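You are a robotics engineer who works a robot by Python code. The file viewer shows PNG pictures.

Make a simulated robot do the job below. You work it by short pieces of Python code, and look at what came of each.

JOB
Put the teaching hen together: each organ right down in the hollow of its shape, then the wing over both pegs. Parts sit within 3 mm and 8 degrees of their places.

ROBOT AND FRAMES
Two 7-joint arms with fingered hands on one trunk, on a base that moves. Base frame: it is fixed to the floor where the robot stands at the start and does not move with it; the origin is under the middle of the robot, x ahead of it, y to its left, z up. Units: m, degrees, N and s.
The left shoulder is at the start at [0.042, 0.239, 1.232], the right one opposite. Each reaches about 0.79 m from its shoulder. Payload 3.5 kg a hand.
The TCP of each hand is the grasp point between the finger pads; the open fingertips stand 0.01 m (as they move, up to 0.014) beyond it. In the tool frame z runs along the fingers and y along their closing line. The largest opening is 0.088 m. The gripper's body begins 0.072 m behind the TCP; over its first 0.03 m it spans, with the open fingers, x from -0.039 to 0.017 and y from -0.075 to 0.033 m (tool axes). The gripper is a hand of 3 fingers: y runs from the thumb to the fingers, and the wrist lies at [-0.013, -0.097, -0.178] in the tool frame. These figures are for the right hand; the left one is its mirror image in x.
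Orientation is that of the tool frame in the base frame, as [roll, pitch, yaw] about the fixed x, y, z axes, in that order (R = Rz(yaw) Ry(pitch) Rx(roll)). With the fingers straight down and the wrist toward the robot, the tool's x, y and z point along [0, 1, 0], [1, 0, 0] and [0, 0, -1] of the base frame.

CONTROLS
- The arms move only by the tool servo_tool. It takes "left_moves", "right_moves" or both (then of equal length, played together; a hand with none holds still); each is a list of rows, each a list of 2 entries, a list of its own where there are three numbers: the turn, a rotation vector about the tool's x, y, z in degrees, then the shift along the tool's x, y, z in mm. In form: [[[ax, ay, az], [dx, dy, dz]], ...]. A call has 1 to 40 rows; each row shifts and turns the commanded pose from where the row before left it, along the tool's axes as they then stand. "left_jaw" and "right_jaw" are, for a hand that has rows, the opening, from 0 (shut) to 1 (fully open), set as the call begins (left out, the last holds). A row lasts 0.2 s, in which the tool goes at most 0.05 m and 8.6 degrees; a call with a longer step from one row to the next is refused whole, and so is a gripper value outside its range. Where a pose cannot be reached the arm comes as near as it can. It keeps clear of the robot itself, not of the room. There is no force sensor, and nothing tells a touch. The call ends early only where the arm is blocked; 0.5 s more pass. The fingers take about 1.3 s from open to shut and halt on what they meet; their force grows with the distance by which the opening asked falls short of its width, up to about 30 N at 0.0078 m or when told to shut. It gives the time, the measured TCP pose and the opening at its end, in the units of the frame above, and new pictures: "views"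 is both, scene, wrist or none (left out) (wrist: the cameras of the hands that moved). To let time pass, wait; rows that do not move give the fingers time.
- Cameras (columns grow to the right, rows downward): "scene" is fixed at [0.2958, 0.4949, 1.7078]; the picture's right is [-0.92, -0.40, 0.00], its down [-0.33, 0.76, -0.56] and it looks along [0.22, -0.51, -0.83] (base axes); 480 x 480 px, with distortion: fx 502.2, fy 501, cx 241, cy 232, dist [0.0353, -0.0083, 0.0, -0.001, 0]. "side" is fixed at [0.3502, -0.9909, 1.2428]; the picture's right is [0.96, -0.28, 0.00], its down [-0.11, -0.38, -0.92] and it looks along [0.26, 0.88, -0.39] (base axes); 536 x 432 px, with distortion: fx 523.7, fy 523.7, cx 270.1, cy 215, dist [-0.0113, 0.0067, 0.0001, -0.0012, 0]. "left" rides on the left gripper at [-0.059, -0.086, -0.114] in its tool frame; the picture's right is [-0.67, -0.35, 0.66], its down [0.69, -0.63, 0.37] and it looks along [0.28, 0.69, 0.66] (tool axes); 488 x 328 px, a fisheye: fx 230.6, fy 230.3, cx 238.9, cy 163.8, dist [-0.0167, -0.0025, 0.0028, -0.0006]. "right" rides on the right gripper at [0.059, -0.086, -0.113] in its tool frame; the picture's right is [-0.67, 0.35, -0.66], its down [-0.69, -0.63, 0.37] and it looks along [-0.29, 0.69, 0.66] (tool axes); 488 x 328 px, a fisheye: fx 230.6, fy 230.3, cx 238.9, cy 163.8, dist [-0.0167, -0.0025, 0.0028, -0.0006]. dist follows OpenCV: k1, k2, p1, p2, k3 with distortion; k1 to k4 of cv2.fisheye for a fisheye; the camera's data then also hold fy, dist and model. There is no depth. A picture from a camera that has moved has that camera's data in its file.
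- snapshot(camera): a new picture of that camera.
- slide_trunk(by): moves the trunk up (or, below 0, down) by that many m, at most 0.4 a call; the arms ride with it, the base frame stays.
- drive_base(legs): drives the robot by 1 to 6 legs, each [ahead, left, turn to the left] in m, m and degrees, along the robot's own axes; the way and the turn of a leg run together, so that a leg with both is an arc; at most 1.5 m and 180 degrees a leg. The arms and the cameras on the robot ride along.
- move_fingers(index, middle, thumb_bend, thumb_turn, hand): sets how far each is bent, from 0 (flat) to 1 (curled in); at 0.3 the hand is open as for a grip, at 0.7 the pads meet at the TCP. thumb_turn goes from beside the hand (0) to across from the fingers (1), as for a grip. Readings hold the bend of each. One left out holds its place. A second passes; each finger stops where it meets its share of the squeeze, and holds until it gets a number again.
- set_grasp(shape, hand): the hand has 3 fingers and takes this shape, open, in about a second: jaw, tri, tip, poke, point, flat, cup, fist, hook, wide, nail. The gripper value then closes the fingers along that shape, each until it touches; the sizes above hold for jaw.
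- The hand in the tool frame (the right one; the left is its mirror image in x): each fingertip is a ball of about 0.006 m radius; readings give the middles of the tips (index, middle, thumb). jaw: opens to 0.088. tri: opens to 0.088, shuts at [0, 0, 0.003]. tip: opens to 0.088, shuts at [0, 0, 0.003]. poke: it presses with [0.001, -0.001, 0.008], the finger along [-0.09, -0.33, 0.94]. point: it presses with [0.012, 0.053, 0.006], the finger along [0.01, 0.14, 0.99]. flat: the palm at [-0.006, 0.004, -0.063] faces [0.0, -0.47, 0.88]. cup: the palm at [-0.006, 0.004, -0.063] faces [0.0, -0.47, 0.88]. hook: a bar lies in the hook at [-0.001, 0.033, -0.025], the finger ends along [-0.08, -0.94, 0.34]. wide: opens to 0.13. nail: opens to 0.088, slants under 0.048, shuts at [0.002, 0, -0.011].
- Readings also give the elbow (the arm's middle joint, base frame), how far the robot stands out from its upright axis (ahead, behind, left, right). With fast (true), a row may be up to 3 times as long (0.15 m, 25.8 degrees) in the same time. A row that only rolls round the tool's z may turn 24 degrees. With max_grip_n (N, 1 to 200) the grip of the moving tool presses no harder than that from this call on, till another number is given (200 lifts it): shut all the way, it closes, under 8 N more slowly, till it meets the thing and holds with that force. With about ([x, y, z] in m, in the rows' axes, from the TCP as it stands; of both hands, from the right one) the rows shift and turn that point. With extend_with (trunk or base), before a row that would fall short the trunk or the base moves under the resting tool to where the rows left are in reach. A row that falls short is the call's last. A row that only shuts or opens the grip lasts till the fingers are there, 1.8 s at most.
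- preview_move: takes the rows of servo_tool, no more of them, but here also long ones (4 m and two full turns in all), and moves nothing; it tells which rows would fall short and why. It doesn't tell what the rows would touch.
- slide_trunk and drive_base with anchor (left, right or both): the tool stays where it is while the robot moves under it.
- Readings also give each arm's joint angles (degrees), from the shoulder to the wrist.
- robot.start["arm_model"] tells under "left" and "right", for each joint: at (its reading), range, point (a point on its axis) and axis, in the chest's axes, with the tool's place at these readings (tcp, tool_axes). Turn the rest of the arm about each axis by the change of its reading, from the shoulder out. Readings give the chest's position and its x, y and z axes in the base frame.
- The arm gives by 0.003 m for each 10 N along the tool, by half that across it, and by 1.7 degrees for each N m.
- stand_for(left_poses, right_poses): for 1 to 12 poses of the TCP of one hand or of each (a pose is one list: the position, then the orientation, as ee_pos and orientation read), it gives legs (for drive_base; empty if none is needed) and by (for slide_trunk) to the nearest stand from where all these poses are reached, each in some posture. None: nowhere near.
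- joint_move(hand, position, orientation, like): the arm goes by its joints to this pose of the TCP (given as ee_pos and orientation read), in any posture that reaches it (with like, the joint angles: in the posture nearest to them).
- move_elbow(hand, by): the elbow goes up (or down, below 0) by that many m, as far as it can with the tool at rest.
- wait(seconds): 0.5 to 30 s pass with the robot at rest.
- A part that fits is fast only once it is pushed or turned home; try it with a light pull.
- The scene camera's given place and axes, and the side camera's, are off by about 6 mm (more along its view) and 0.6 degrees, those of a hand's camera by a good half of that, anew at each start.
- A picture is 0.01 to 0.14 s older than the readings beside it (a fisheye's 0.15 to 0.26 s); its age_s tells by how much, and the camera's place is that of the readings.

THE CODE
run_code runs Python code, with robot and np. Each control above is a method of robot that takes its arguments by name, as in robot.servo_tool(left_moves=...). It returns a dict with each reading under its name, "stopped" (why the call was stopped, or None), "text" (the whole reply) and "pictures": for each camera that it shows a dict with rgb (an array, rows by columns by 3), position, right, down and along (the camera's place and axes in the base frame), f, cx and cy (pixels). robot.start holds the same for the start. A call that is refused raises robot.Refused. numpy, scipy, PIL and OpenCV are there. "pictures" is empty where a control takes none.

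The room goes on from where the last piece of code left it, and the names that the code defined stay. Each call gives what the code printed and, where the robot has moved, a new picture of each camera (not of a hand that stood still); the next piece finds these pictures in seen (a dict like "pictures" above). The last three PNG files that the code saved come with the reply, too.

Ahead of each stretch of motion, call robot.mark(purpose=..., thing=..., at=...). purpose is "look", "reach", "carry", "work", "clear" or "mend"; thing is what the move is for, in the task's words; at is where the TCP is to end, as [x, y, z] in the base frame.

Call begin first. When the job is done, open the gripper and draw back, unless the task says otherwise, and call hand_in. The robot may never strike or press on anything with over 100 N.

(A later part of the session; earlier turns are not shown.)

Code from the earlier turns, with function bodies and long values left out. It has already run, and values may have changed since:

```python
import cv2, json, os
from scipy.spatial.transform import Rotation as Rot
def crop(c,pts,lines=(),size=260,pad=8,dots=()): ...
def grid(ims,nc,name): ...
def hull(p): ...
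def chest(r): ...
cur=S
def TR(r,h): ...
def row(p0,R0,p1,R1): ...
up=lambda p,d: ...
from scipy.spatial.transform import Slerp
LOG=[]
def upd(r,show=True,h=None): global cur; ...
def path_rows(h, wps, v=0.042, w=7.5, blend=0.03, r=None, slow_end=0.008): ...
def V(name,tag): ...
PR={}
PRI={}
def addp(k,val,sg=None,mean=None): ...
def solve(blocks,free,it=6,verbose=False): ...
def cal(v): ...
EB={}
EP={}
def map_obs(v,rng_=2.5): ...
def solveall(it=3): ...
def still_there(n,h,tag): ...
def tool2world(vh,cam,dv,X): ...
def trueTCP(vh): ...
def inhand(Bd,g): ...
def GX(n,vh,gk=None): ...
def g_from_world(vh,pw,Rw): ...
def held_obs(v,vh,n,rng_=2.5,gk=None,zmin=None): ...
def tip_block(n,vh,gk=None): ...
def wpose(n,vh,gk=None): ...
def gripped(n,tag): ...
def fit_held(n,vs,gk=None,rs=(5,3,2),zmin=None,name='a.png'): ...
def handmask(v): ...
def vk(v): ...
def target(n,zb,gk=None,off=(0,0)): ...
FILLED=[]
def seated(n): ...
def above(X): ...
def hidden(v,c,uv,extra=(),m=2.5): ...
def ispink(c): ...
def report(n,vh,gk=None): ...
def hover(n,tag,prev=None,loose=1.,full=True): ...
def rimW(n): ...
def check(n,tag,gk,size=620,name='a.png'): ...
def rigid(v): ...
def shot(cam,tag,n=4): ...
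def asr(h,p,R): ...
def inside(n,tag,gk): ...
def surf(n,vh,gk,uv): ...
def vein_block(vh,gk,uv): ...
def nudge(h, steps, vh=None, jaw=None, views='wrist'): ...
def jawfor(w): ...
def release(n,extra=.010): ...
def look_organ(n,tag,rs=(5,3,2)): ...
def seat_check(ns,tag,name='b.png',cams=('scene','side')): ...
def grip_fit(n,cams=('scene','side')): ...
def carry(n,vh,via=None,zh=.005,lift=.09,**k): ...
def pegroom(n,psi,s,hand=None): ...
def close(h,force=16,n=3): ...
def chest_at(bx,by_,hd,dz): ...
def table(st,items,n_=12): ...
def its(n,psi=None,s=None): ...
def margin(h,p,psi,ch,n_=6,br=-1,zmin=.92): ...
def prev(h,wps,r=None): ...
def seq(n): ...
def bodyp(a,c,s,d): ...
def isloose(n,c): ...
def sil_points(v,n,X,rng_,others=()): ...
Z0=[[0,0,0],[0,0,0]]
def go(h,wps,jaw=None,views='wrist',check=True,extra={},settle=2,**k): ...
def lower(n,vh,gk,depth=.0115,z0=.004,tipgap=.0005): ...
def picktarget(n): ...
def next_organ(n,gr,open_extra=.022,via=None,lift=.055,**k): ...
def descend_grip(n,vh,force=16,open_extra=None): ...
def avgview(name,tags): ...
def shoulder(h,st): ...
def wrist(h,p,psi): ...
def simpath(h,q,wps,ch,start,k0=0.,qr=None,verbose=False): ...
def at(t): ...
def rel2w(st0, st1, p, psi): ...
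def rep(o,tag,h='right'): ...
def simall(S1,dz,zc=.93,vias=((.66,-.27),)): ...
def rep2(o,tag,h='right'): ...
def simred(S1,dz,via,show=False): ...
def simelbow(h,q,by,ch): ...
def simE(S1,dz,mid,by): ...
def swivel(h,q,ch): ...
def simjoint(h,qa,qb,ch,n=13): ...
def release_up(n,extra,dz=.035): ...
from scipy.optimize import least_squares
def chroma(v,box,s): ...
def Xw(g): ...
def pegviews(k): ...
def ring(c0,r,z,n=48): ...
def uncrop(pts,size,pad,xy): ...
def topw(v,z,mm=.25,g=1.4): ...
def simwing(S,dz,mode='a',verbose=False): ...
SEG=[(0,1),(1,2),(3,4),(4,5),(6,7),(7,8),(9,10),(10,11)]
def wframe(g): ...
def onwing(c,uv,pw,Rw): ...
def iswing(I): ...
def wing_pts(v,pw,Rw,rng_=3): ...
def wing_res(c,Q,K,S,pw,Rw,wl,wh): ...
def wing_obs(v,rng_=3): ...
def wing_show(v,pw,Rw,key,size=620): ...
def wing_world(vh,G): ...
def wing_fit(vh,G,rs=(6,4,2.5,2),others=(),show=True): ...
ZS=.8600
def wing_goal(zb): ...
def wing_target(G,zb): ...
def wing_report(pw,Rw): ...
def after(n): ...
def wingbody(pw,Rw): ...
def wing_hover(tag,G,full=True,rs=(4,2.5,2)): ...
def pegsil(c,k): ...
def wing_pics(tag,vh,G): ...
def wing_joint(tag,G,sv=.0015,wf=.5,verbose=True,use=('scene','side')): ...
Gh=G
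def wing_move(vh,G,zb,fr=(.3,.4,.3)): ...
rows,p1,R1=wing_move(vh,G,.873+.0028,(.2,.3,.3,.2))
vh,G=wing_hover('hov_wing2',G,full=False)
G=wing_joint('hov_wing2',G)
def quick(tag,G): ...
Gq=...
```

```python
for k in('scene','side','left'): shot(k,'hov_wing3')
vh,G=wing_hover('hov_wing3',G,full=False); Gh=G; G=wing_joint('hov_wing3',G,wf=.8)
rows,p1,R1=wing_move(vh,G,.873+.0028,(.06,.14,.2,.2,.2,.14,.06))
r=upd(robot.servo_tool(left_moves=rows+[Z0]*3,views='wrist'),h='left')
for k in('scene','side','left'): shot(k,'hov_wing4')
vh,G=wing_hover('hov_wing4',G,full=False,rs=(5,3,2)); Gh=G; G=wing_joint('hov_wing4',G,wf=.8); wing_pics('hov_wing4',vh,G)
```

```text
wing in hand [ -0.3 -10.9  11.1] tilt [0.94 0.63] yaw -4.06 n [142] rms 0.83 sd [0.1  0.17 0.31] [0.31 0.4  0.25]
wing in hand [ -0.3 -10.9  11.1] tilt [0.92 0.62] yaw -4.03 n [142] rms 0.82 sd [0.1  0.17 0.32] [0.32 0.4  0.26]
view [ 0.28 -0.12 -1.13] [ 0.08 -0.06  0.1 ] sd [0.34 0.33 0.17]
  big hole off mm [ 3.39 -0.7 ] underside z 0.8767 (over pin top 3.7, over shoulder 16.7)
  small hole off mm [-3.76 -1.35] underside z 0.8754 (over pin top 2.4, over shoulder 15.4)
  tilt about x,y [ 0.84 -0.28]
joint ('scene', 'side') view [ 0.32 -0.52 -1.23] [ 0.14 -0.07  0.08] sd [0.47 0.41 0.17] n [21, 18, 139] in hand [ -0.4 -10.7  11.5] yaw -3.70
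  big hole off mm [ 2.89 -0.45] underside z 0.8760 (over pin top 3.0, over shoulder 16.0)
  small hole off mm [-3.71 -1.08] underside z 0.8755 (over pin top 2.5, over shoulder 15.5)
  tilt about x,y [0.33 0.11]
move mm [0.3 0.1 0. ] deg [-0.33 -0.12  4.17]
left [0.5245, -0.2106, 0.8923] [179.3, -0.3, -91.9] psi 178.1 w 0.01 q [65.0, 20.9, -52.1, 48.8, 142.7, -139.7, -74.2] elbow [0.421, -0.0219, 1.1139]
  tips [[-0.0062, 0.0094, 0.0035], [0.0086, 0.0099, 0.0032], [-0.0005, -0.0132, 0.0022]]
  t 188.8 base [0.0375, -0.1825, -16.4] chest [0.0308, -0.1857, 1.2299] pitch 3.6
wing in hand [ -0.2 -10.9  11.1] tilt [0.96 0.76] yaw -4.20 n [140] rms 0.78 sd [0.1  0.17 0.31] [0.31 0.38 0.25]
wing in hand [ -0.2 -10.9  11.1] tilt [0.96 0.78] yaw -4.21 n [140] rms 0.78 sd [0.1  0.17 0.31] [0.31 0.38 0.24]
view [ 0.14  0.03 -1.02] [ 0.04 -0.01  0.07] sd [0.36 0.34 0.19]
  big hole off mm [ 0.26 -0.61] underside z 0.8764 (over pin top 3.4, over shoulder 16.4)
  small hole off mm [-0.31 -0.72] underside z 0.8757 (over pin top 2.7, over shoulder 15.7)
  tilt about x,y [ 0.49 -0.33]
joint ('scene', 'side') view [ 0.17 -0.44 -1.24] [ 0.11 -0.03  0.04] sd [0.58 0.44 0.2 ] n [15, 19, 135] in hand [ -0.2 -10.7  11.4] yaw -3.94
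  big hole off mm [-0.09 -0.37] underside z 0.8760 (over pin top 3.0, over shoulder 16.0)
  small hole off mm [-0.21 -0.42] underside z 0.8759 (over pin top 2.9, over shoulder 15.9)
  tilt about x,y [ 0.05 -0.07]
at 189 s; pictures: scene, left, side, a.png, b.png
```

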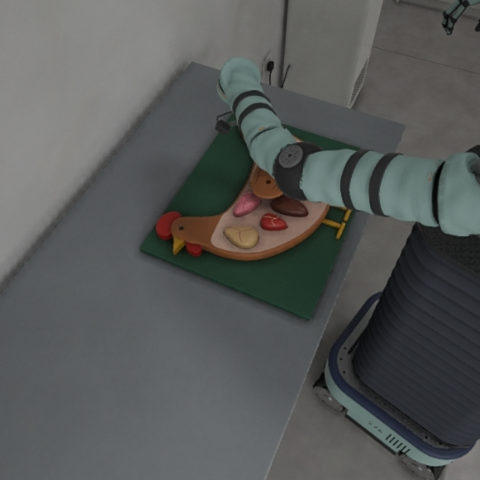

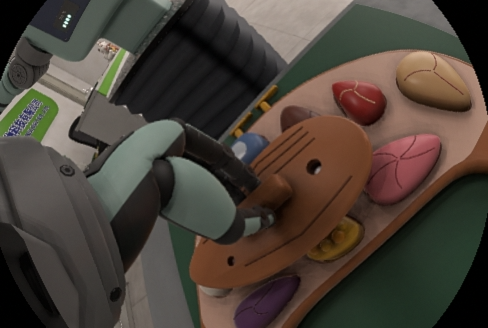

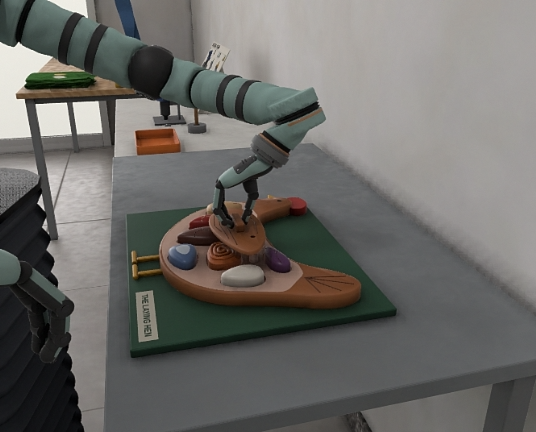

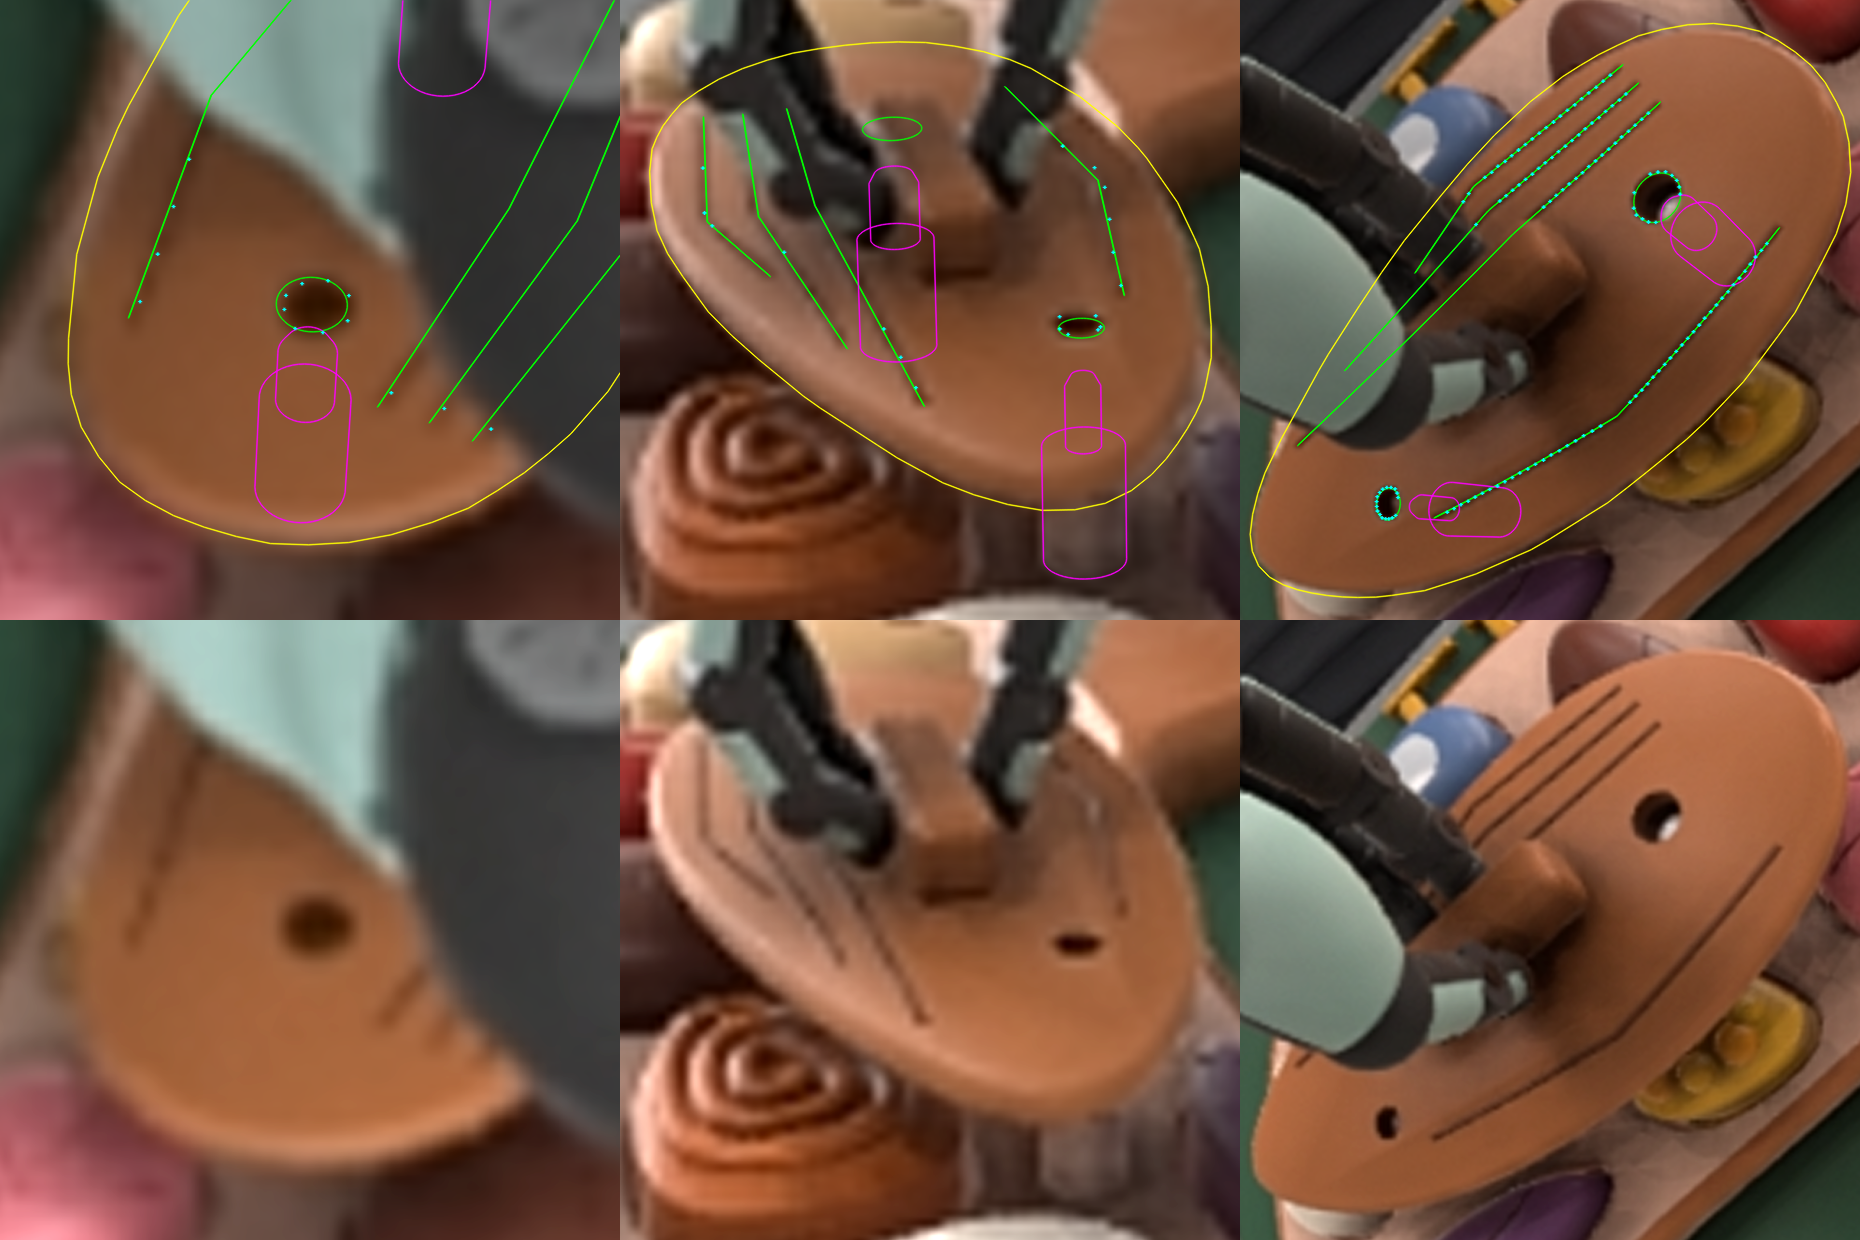

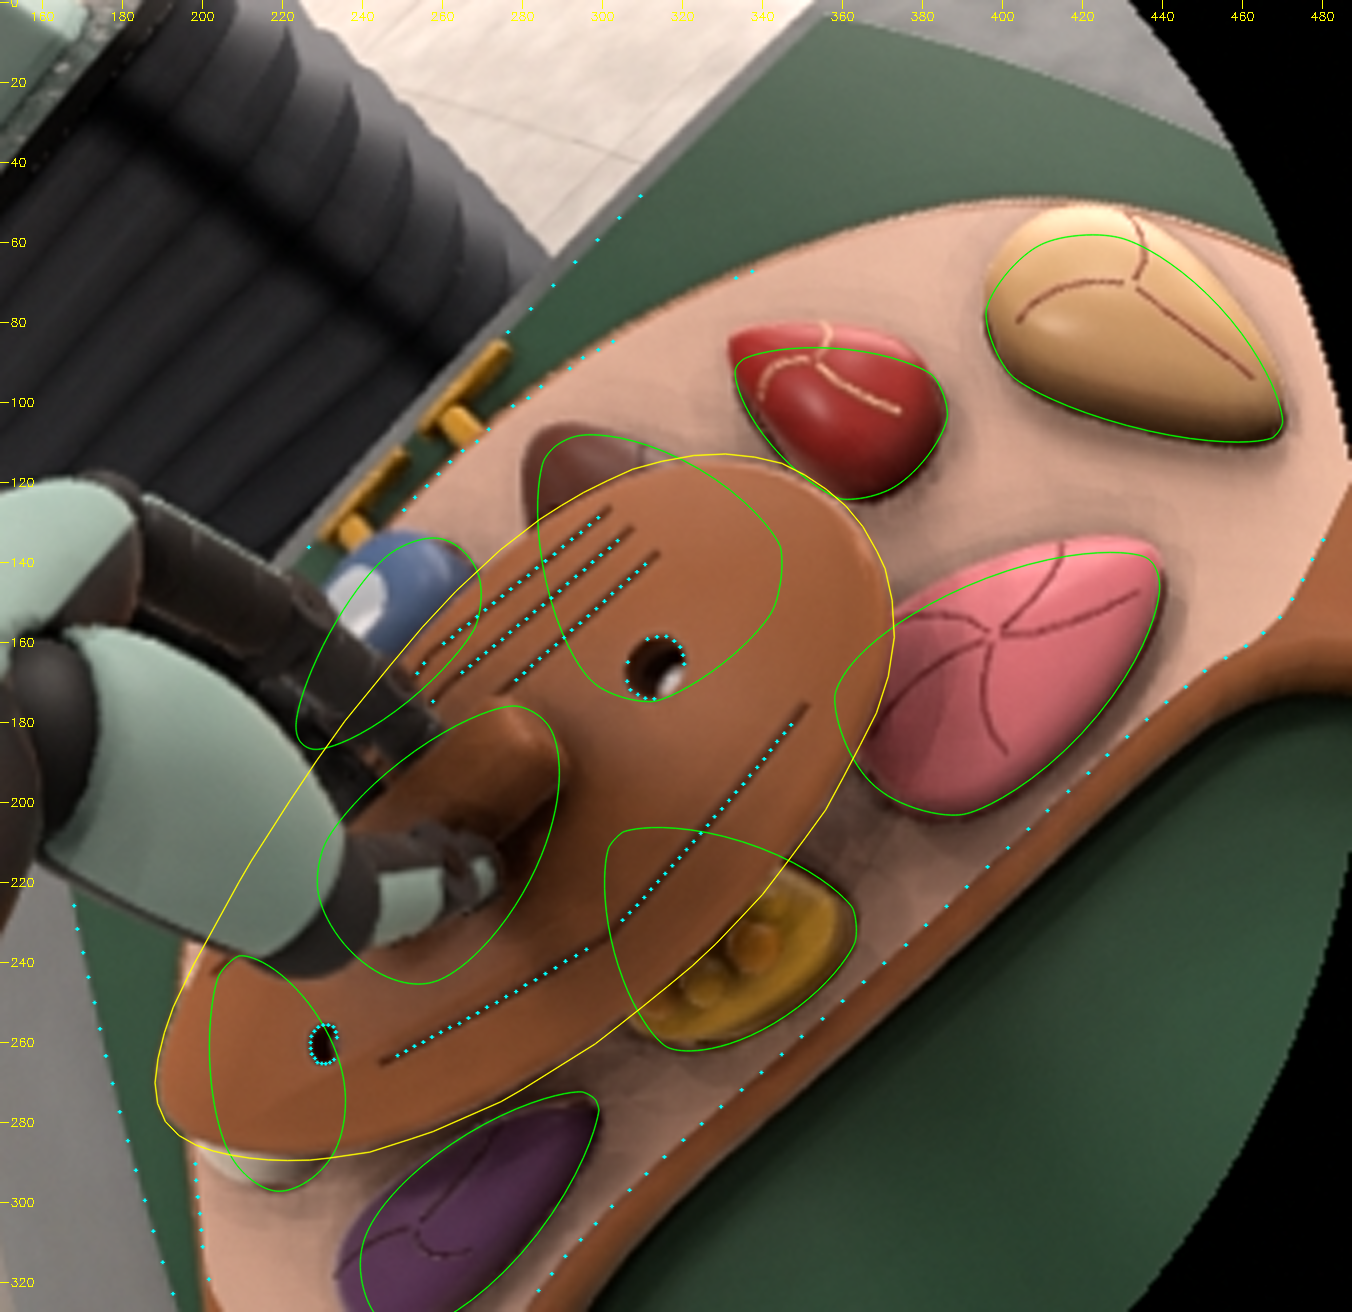

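```python
z=(0,0,0)
r=nudge('left',[((.1,.4,-.6),z),((0,0,-1.3),z),((0,0,-1.7),z),((0,0,-2),z),((0,0,-2),z),((0,0,-1.6),z),(z,z),(z,z)],vh)
for k in('scene','side','left'): shot(k,'in_wing')
vh,G=wing_hover('in_wing',G,full=False,rs=(5,3,2)); wing_pics('in_wing',vh,G)
```

```text
left [0.5259, -0.2086, 0.885] [179.3, -0.2, -91.9] psi 178.1 w 0.01 q [64.4, 19.9, -51.6, 47.0, 140.6, -139.0, -76.1] elbow [0.4165, -0.0231, 1.1101]
  tips [[-0.0062, 0.0094, 0.0035], [0.0086, 0.0099, 0.0032], [-0.0005, -0.0132, 0.0022]]
  t 190.6 base [0.0375, -0.1825, -16.4] chest [0.0308, -0.1858, 1.2299] pitch 3.6
wing in hand [ -0.2 -10.9  11.2] tilt [0.84 0.39] yaw -4.15 n [145] rms 1.08 sd [0.13 0.18 0.33] [0.32 0.37 0.23]
wing in hand [ -0.2 -10.9  11.2] tilt [0.8  0.35] yaw -4.12 n [145] rms 1.08 sd [0.13 0.18 0.34] [0.32 0.38 0.23]
view [ 0.41  0.43 -0.68] [ 0.07 -0.01  0.05] sd [0.37 0.34 0.2 ]
  big hole off mm [ 1.27 -0.4 ] underside z 0.8668 (over pin top -6.2, over shoulder 6.8)
  small hole off mm [ 0.77 -0.51] underside z 0.8667 (over pin top -6.3, over shoulder 6.7)
  tilt about x,y [ 0.13 -0.17]
at 191 s; pictures: scene, left, side, a.png, b.png
```

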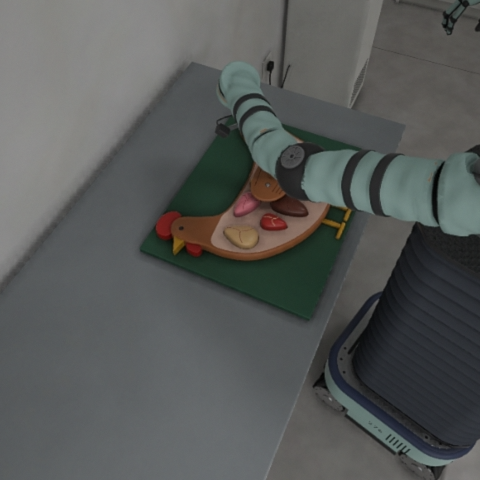

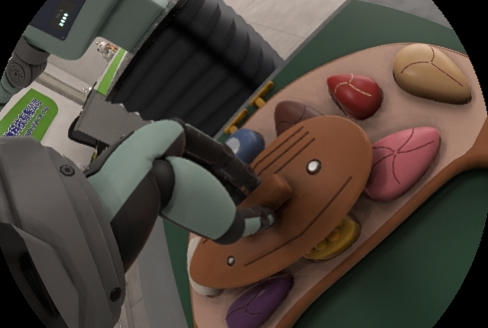

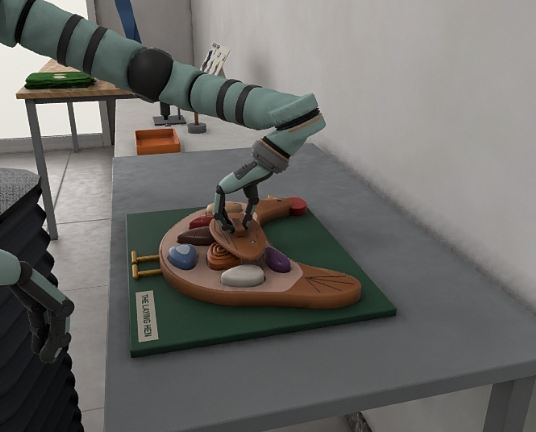

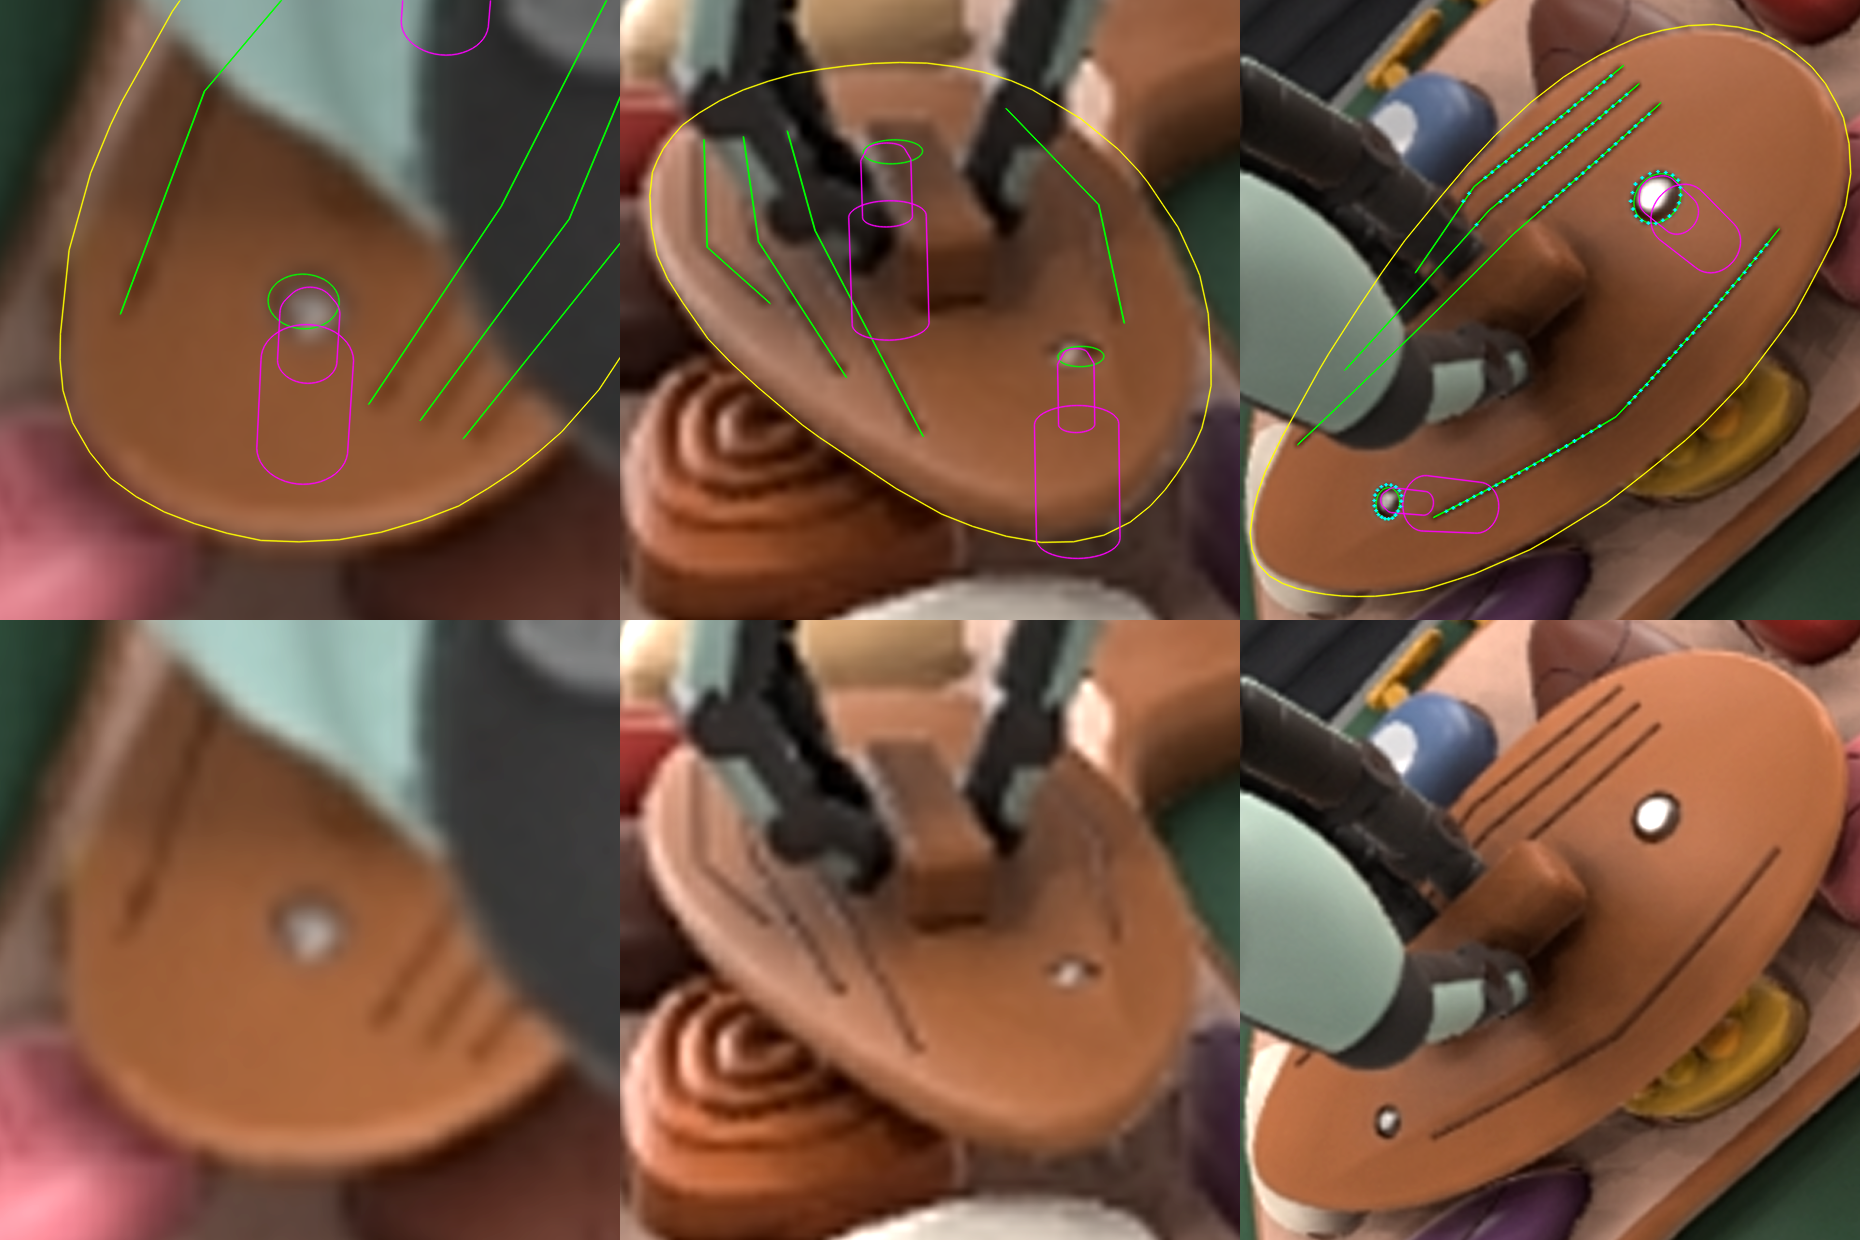

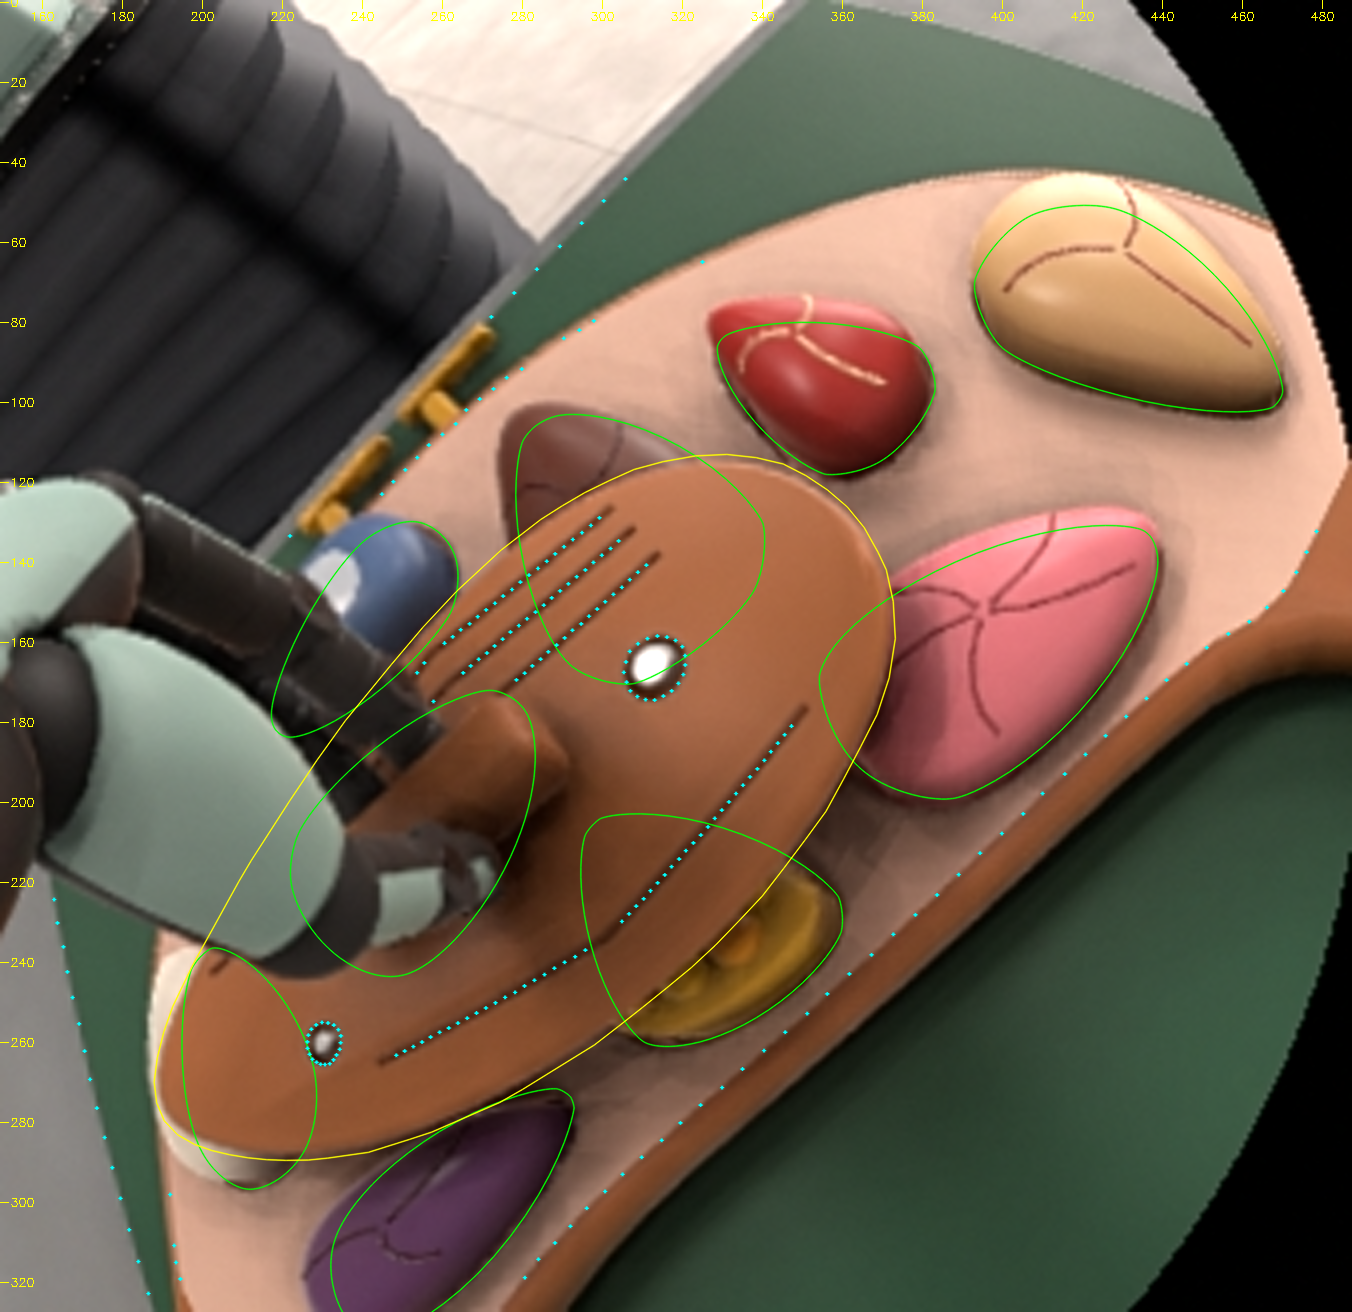

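```python
r=nudge('left',[((-.3,.1,-1.4),z),((-.1,.1,-2.0),z),((0,0,-2.0),z),((0,0,-1.6),z),((0,0,-1.2),z),(z,z),(z,z)],vh)
for k in('scene','side','left'): shot(k,'down_wing')
vh,G=wing_hover('down_wing',G,full=False,rs=(5,3,2)); wing_pics('down_wing',vh,G)
```

```text
left [0.5239, -0.21, 0.8789] [179.4, -0.3, -91.9] psi 178.1 w 0.0101 q [64.0, 19.1, -51.1, 45.7, 138.9, -138.3, -77.6] elbow [0.4164, -0.0248, 1.1055]
  tips [[-0.0062, 0.0094, 0.0035], [0.0086, 0.0099, 0.0032], [-0.0005, -0.0132, 0.0022]]
  t 192.0 base [0.0375, -0.1825, -16.4] chest [0.0292, -0.1858, 1.2305] pitch 3.5
wing in hand [  0.  -10.5  11.3] tilt [1.16 0.96] yaw -4.10 n [117] rms 0.68 sd [0.45 0.28 0.52] [0.39 0.47 0.3 ]
wing in hand [  0.  -10.5  11.4] tilt [1.13 0.98] yaw -4.12 n [117] rms 0.68 sd [0.45 0.28 0.53] [0.4  0.47 0.3 ]
view [ 0.48  0.5  -0.18] [ 0.09 -0.03  0.04] sd [0.37 0.34 0.21]
  big hole off mm [-0.23 -0.22] underside z 0.8612 (over pin top -11.8, over shoulder 1.2)
  small hole off mm [-0.65 -0.31] underside z 0.8603 (over pin top -12.7, over shoulder 0.3)
  tilt about x,y [ 0.64 -0.67]
at 192 s; pictures: scene, left, side, a.png, b.png
```

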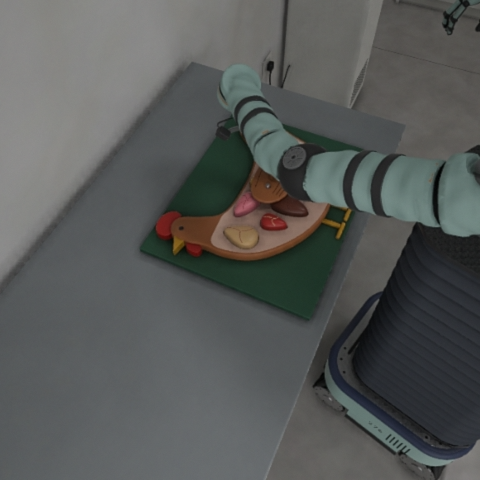

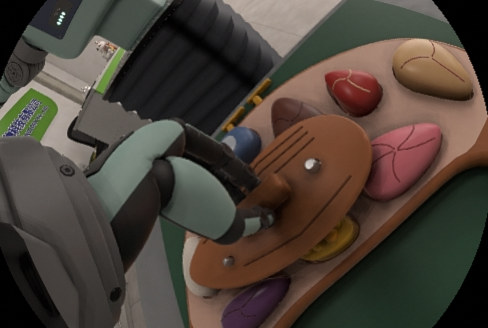

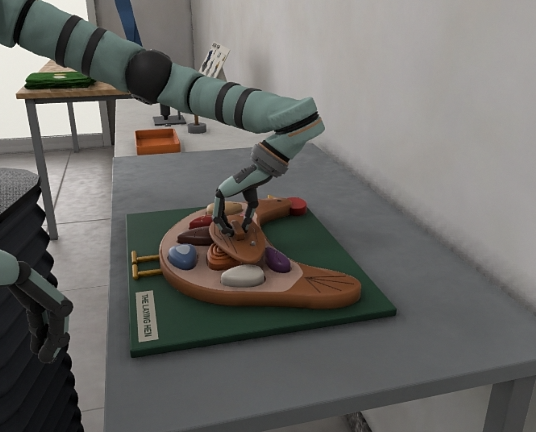

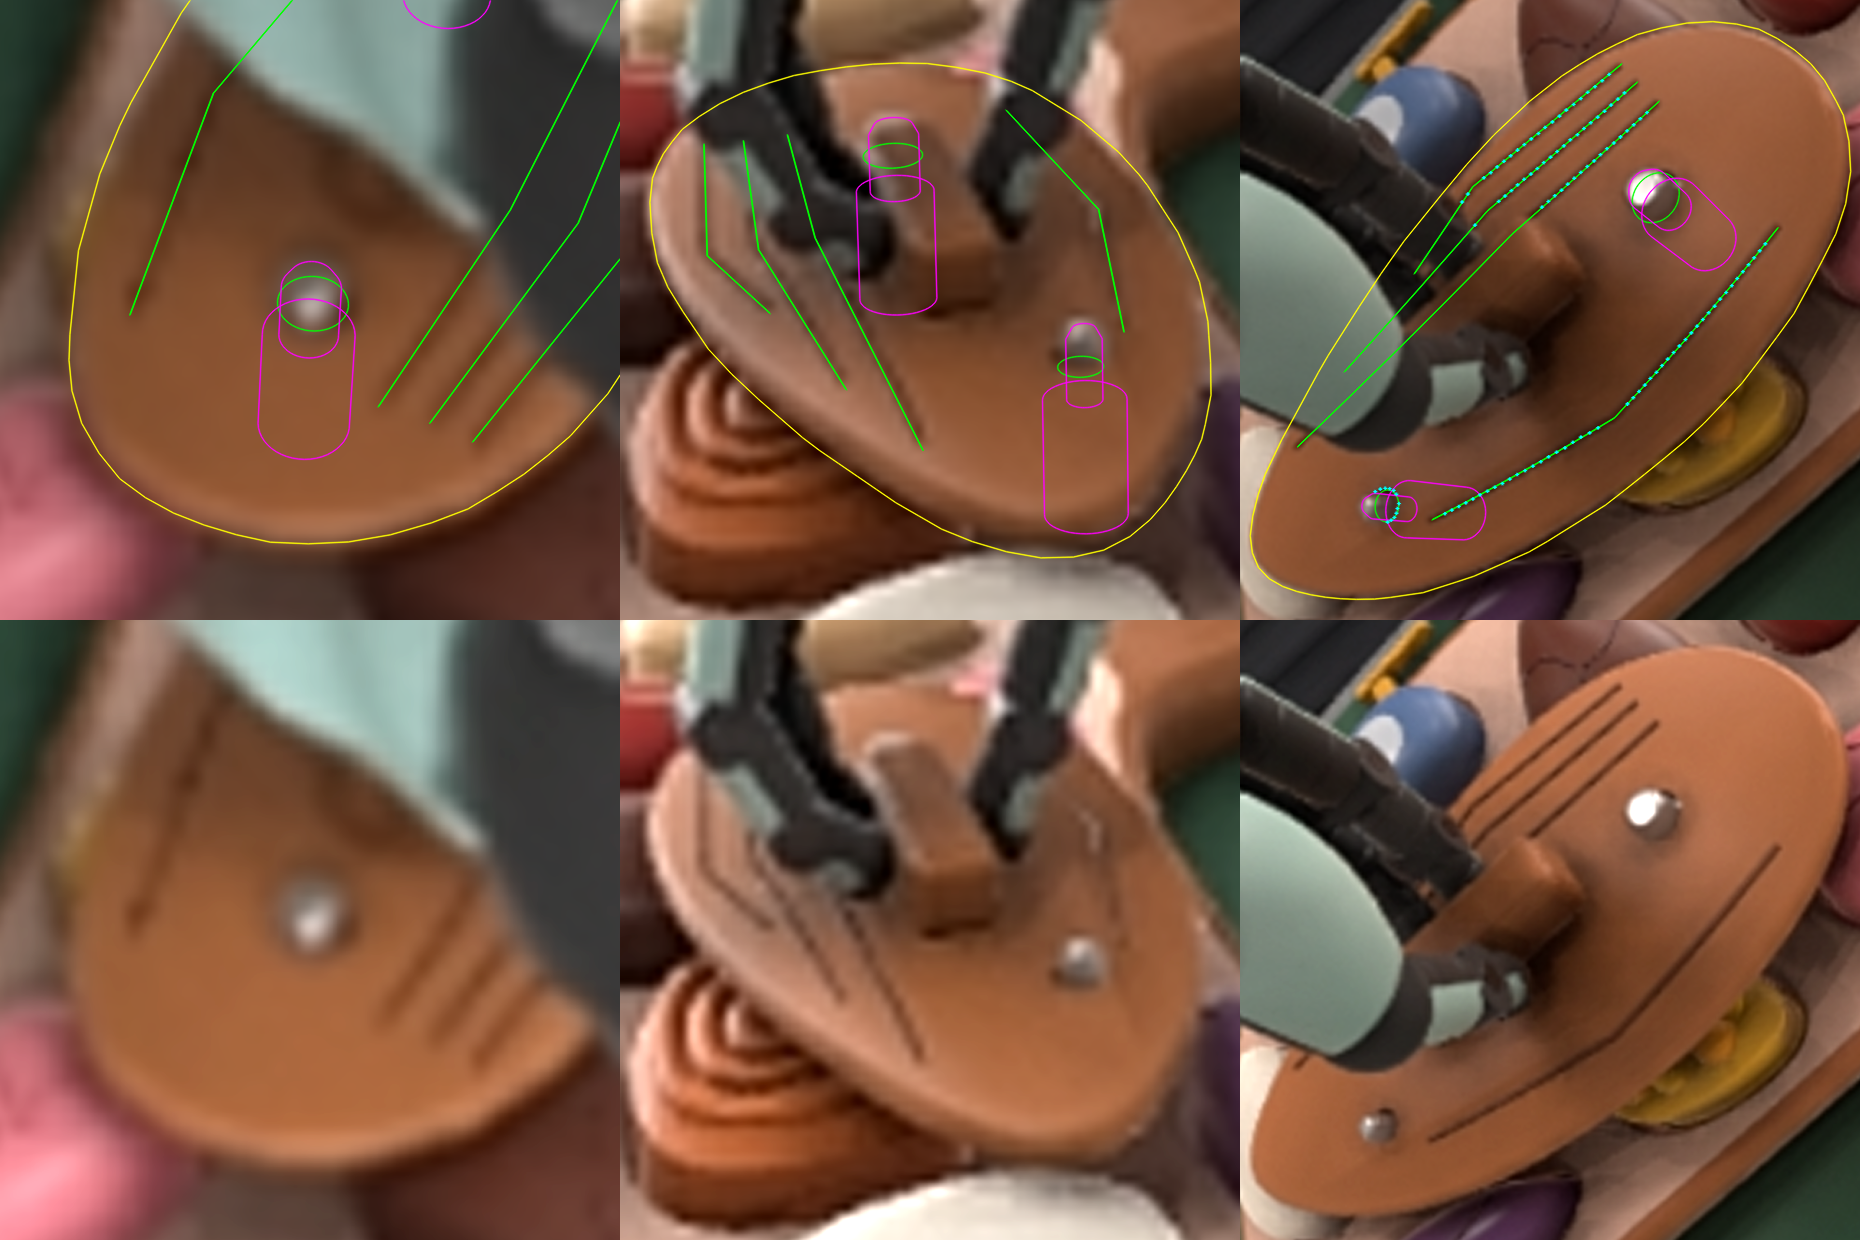

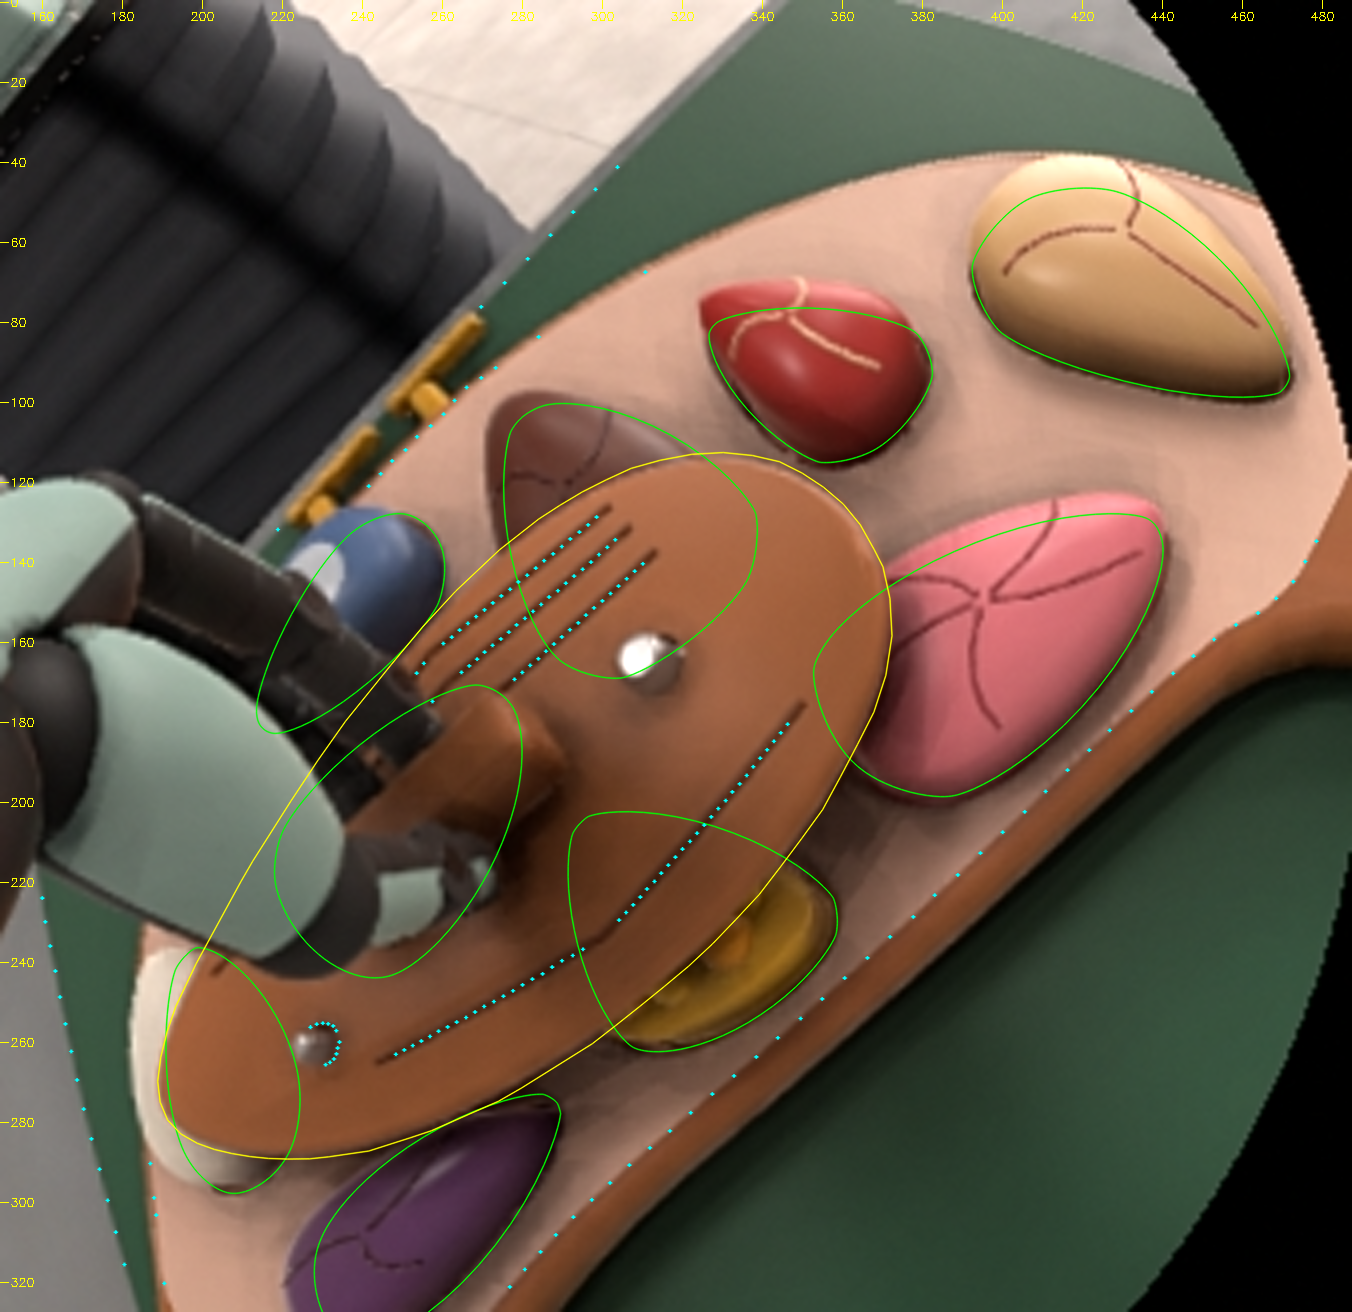

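```python
p,R=TR(cur,'left'); end=np.array([.37,.20,1.02])
wps=[(up(p,.075),R),(end,-85)]
rep(simpath('left',cur['left_joint angles'],wps,chest(cur),(p,R)),'back','left')
rows=[Z0]+path_rows('left',wps,blend=.025)+[Z0]*2
pv=robot.preview_move(left_moves=rows)['text']; print(len(rows),pv)
if 'every row is in reach' in pv.split('\n')[0]:
    robot.mark(purpose='clear',thing='wing',at=[float(v) for v in end])
    r=upd(robot.servo_tool(left_moves=rows,left_jaw=jawfor(.045),views='wrist'))
    vs=[shot(k,'final') for k in('scene','side','left','right')]
```

```text
back         err 0.0003 minmarg 9 lowest elbow [ 0.422 -0.023  1.116] end q [-53, 73, 47, 114, 148, -90, -50] [0.091 0.339 1.218]
20 every row is in reach
left fingertips at the last pose, as now bent (base frame): [[0.367, 0.192, 1.015], [0.382, 0.193, 1.015], [0.37, 0.215, 1.016]]
left [0.3715, 0.2019, 1.0187] [-179.6, 0.0, 4.8] psi -85.2 w 0.0446 q [-48.5, 70.9, 46.7, 114.4, 146.7, -94.6, -46.4] elbow [0.0904, 0.338, 1.1996]
right [0.2503, -0.6618, 1.0094] [179.8, -0.1, 118.6] psi 28.6 w 0.056 q [8.0, 121.2, -37.3, 120.6, 163.1, -26.9, -65.3] elbow [-0.0464, -0.6879, 1.3697]
  t 198.4 base [0.0375, -0.1825, -16.4] chest [0.0299, -0.1832, 1.2289] pitch 3.5
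at 198 s; pictures: scene, left, side
```

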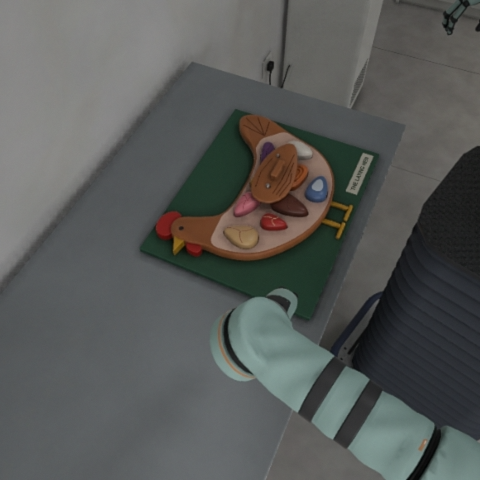

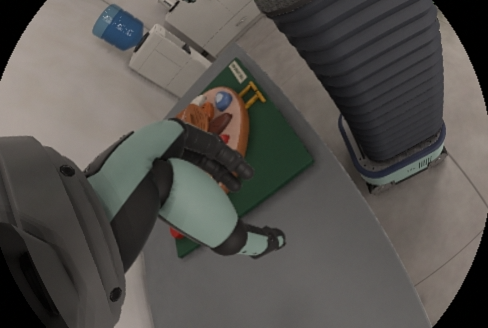

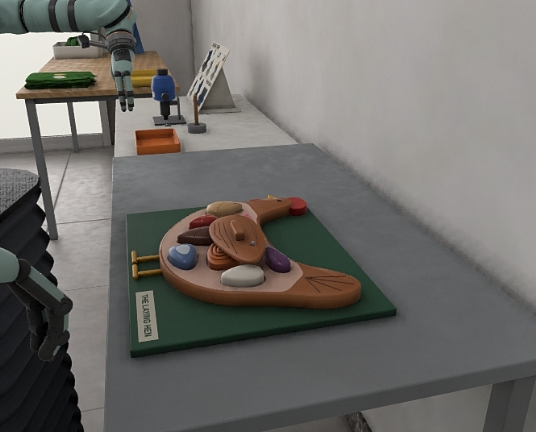

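```python
vsc,vsd=shot('scene','final2',8),shot('side','final2',8)
p0,R0=wing_goal(ZS); x=np.zeros(6)
mk=lambda x:(p0+x[:3],Rot.from_rotvec(x[3:]).as_matrix()@R0)
for rg_ in(2.5,2,1.5):
    O=[]
    for v in(vsc,vsd):
        Q,K,S=wing_pts(v,*mk(x),rg_); m=K<10; O.append((v,cal(v),Q[m],K[m],S[m])); EP[(v.name,'final2','wing')]=Q[m]
    def f(x):
        pw,Rw=mk(x); H_=PR['whole'].reshape(2,3)
        return np.concatenate([wing_res(c,Q,K,S,pw,Rw,PR['wl'],PR['whole'])/.4 for v,c,Q,K,S in O]+[((pw+Rw@np.r_[h_[:2],0])[:2]-PR['pt_peg%d'%k][:2])/.001 for h_,k in zip(H_,(2,1))]+[x/np.r_[[.02]*3,[.3]*3]])
    s=least_squares(f,x,x_scale=[.001]*3+[.02]*3,loss='cauchy',f_scale=1.5); x=s.x
print([len(o_[2]) for o_ in O],'wing off mm',(x[:3]*1000).round(1),'deg',np.degrees(x[3:]).round(1),'sd',(np.sqrt(np.diag(np.linalg.inv(s.jac.T@s.jac)))*[1000,1000,1000,57,57,57]).round(1)); wing_report(*mk(x))
ims=[];raw=[]
for v in(vsc,vsd):
    c=cal(v); pw,Rw=wing_goal(ZS); pr=lambda P:c.proj(pw+np.c_[P,np.zeros(len(P))]@Rw.T); L=PR['wl'].reshape(-1,2)
    lines=[(np.vstack([y,y[::-1]]),(0,255,255)) for y in[pr(np.linspace(L[i],L[j],8)) for i,j in SEG]]+[(hull(c.proj(wingbody(pw,Rw))),(255,255,0))]+[(hull(c.proj(above(seated(n)))),(0,255,0)) for n in FILLED]
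    box=c.proj(np.vstack([above(seated(n)) for n in FILLED]+[wingbody(pw,Rw)])); ims.append(crop(c,box,lines,800,5)); raw.append(crop(c,box,[],800,5))
grid(ims+raw,2,'a.png')
d=np.abs(np.asarray(vsc.rgb,np.float32)-np.asarray(V('scene','after9').rgb,np.float32)); d2=np.abs(np.asarray(vsd.rgb,np.float32)-np.asarray(V('side','grip_wing').rgb,np.float32))
grid([cv2.resize(np.clip(d[90:330,120:400]*4,0,255).astype(np.uint8),(840,720)),cv2.resize(np.clip(d2[130:370,120:400]*4,0,255).astype(np.uint8),(840,720))],2,'b.png')
```

```text
[42, 31] wing off mm [-0.7  0.   2. ] deg [ 0.7 -2.6  0.2] sd [0.2 0.6 0.6 1.2 0.7 0.4]
  big hole off mm [-0.56  0.11] underside z 0.8622 (over pin top -10.8, over shoulder 2.2)
  small hole off mm [-0.28  0.1 ] underside z 0.8617 (over pin top -11.3, over shoulder 1.7)
  tilt about x,y [ 0.66 -2.58]
at 198 s; pictures: a.png, b.png
```

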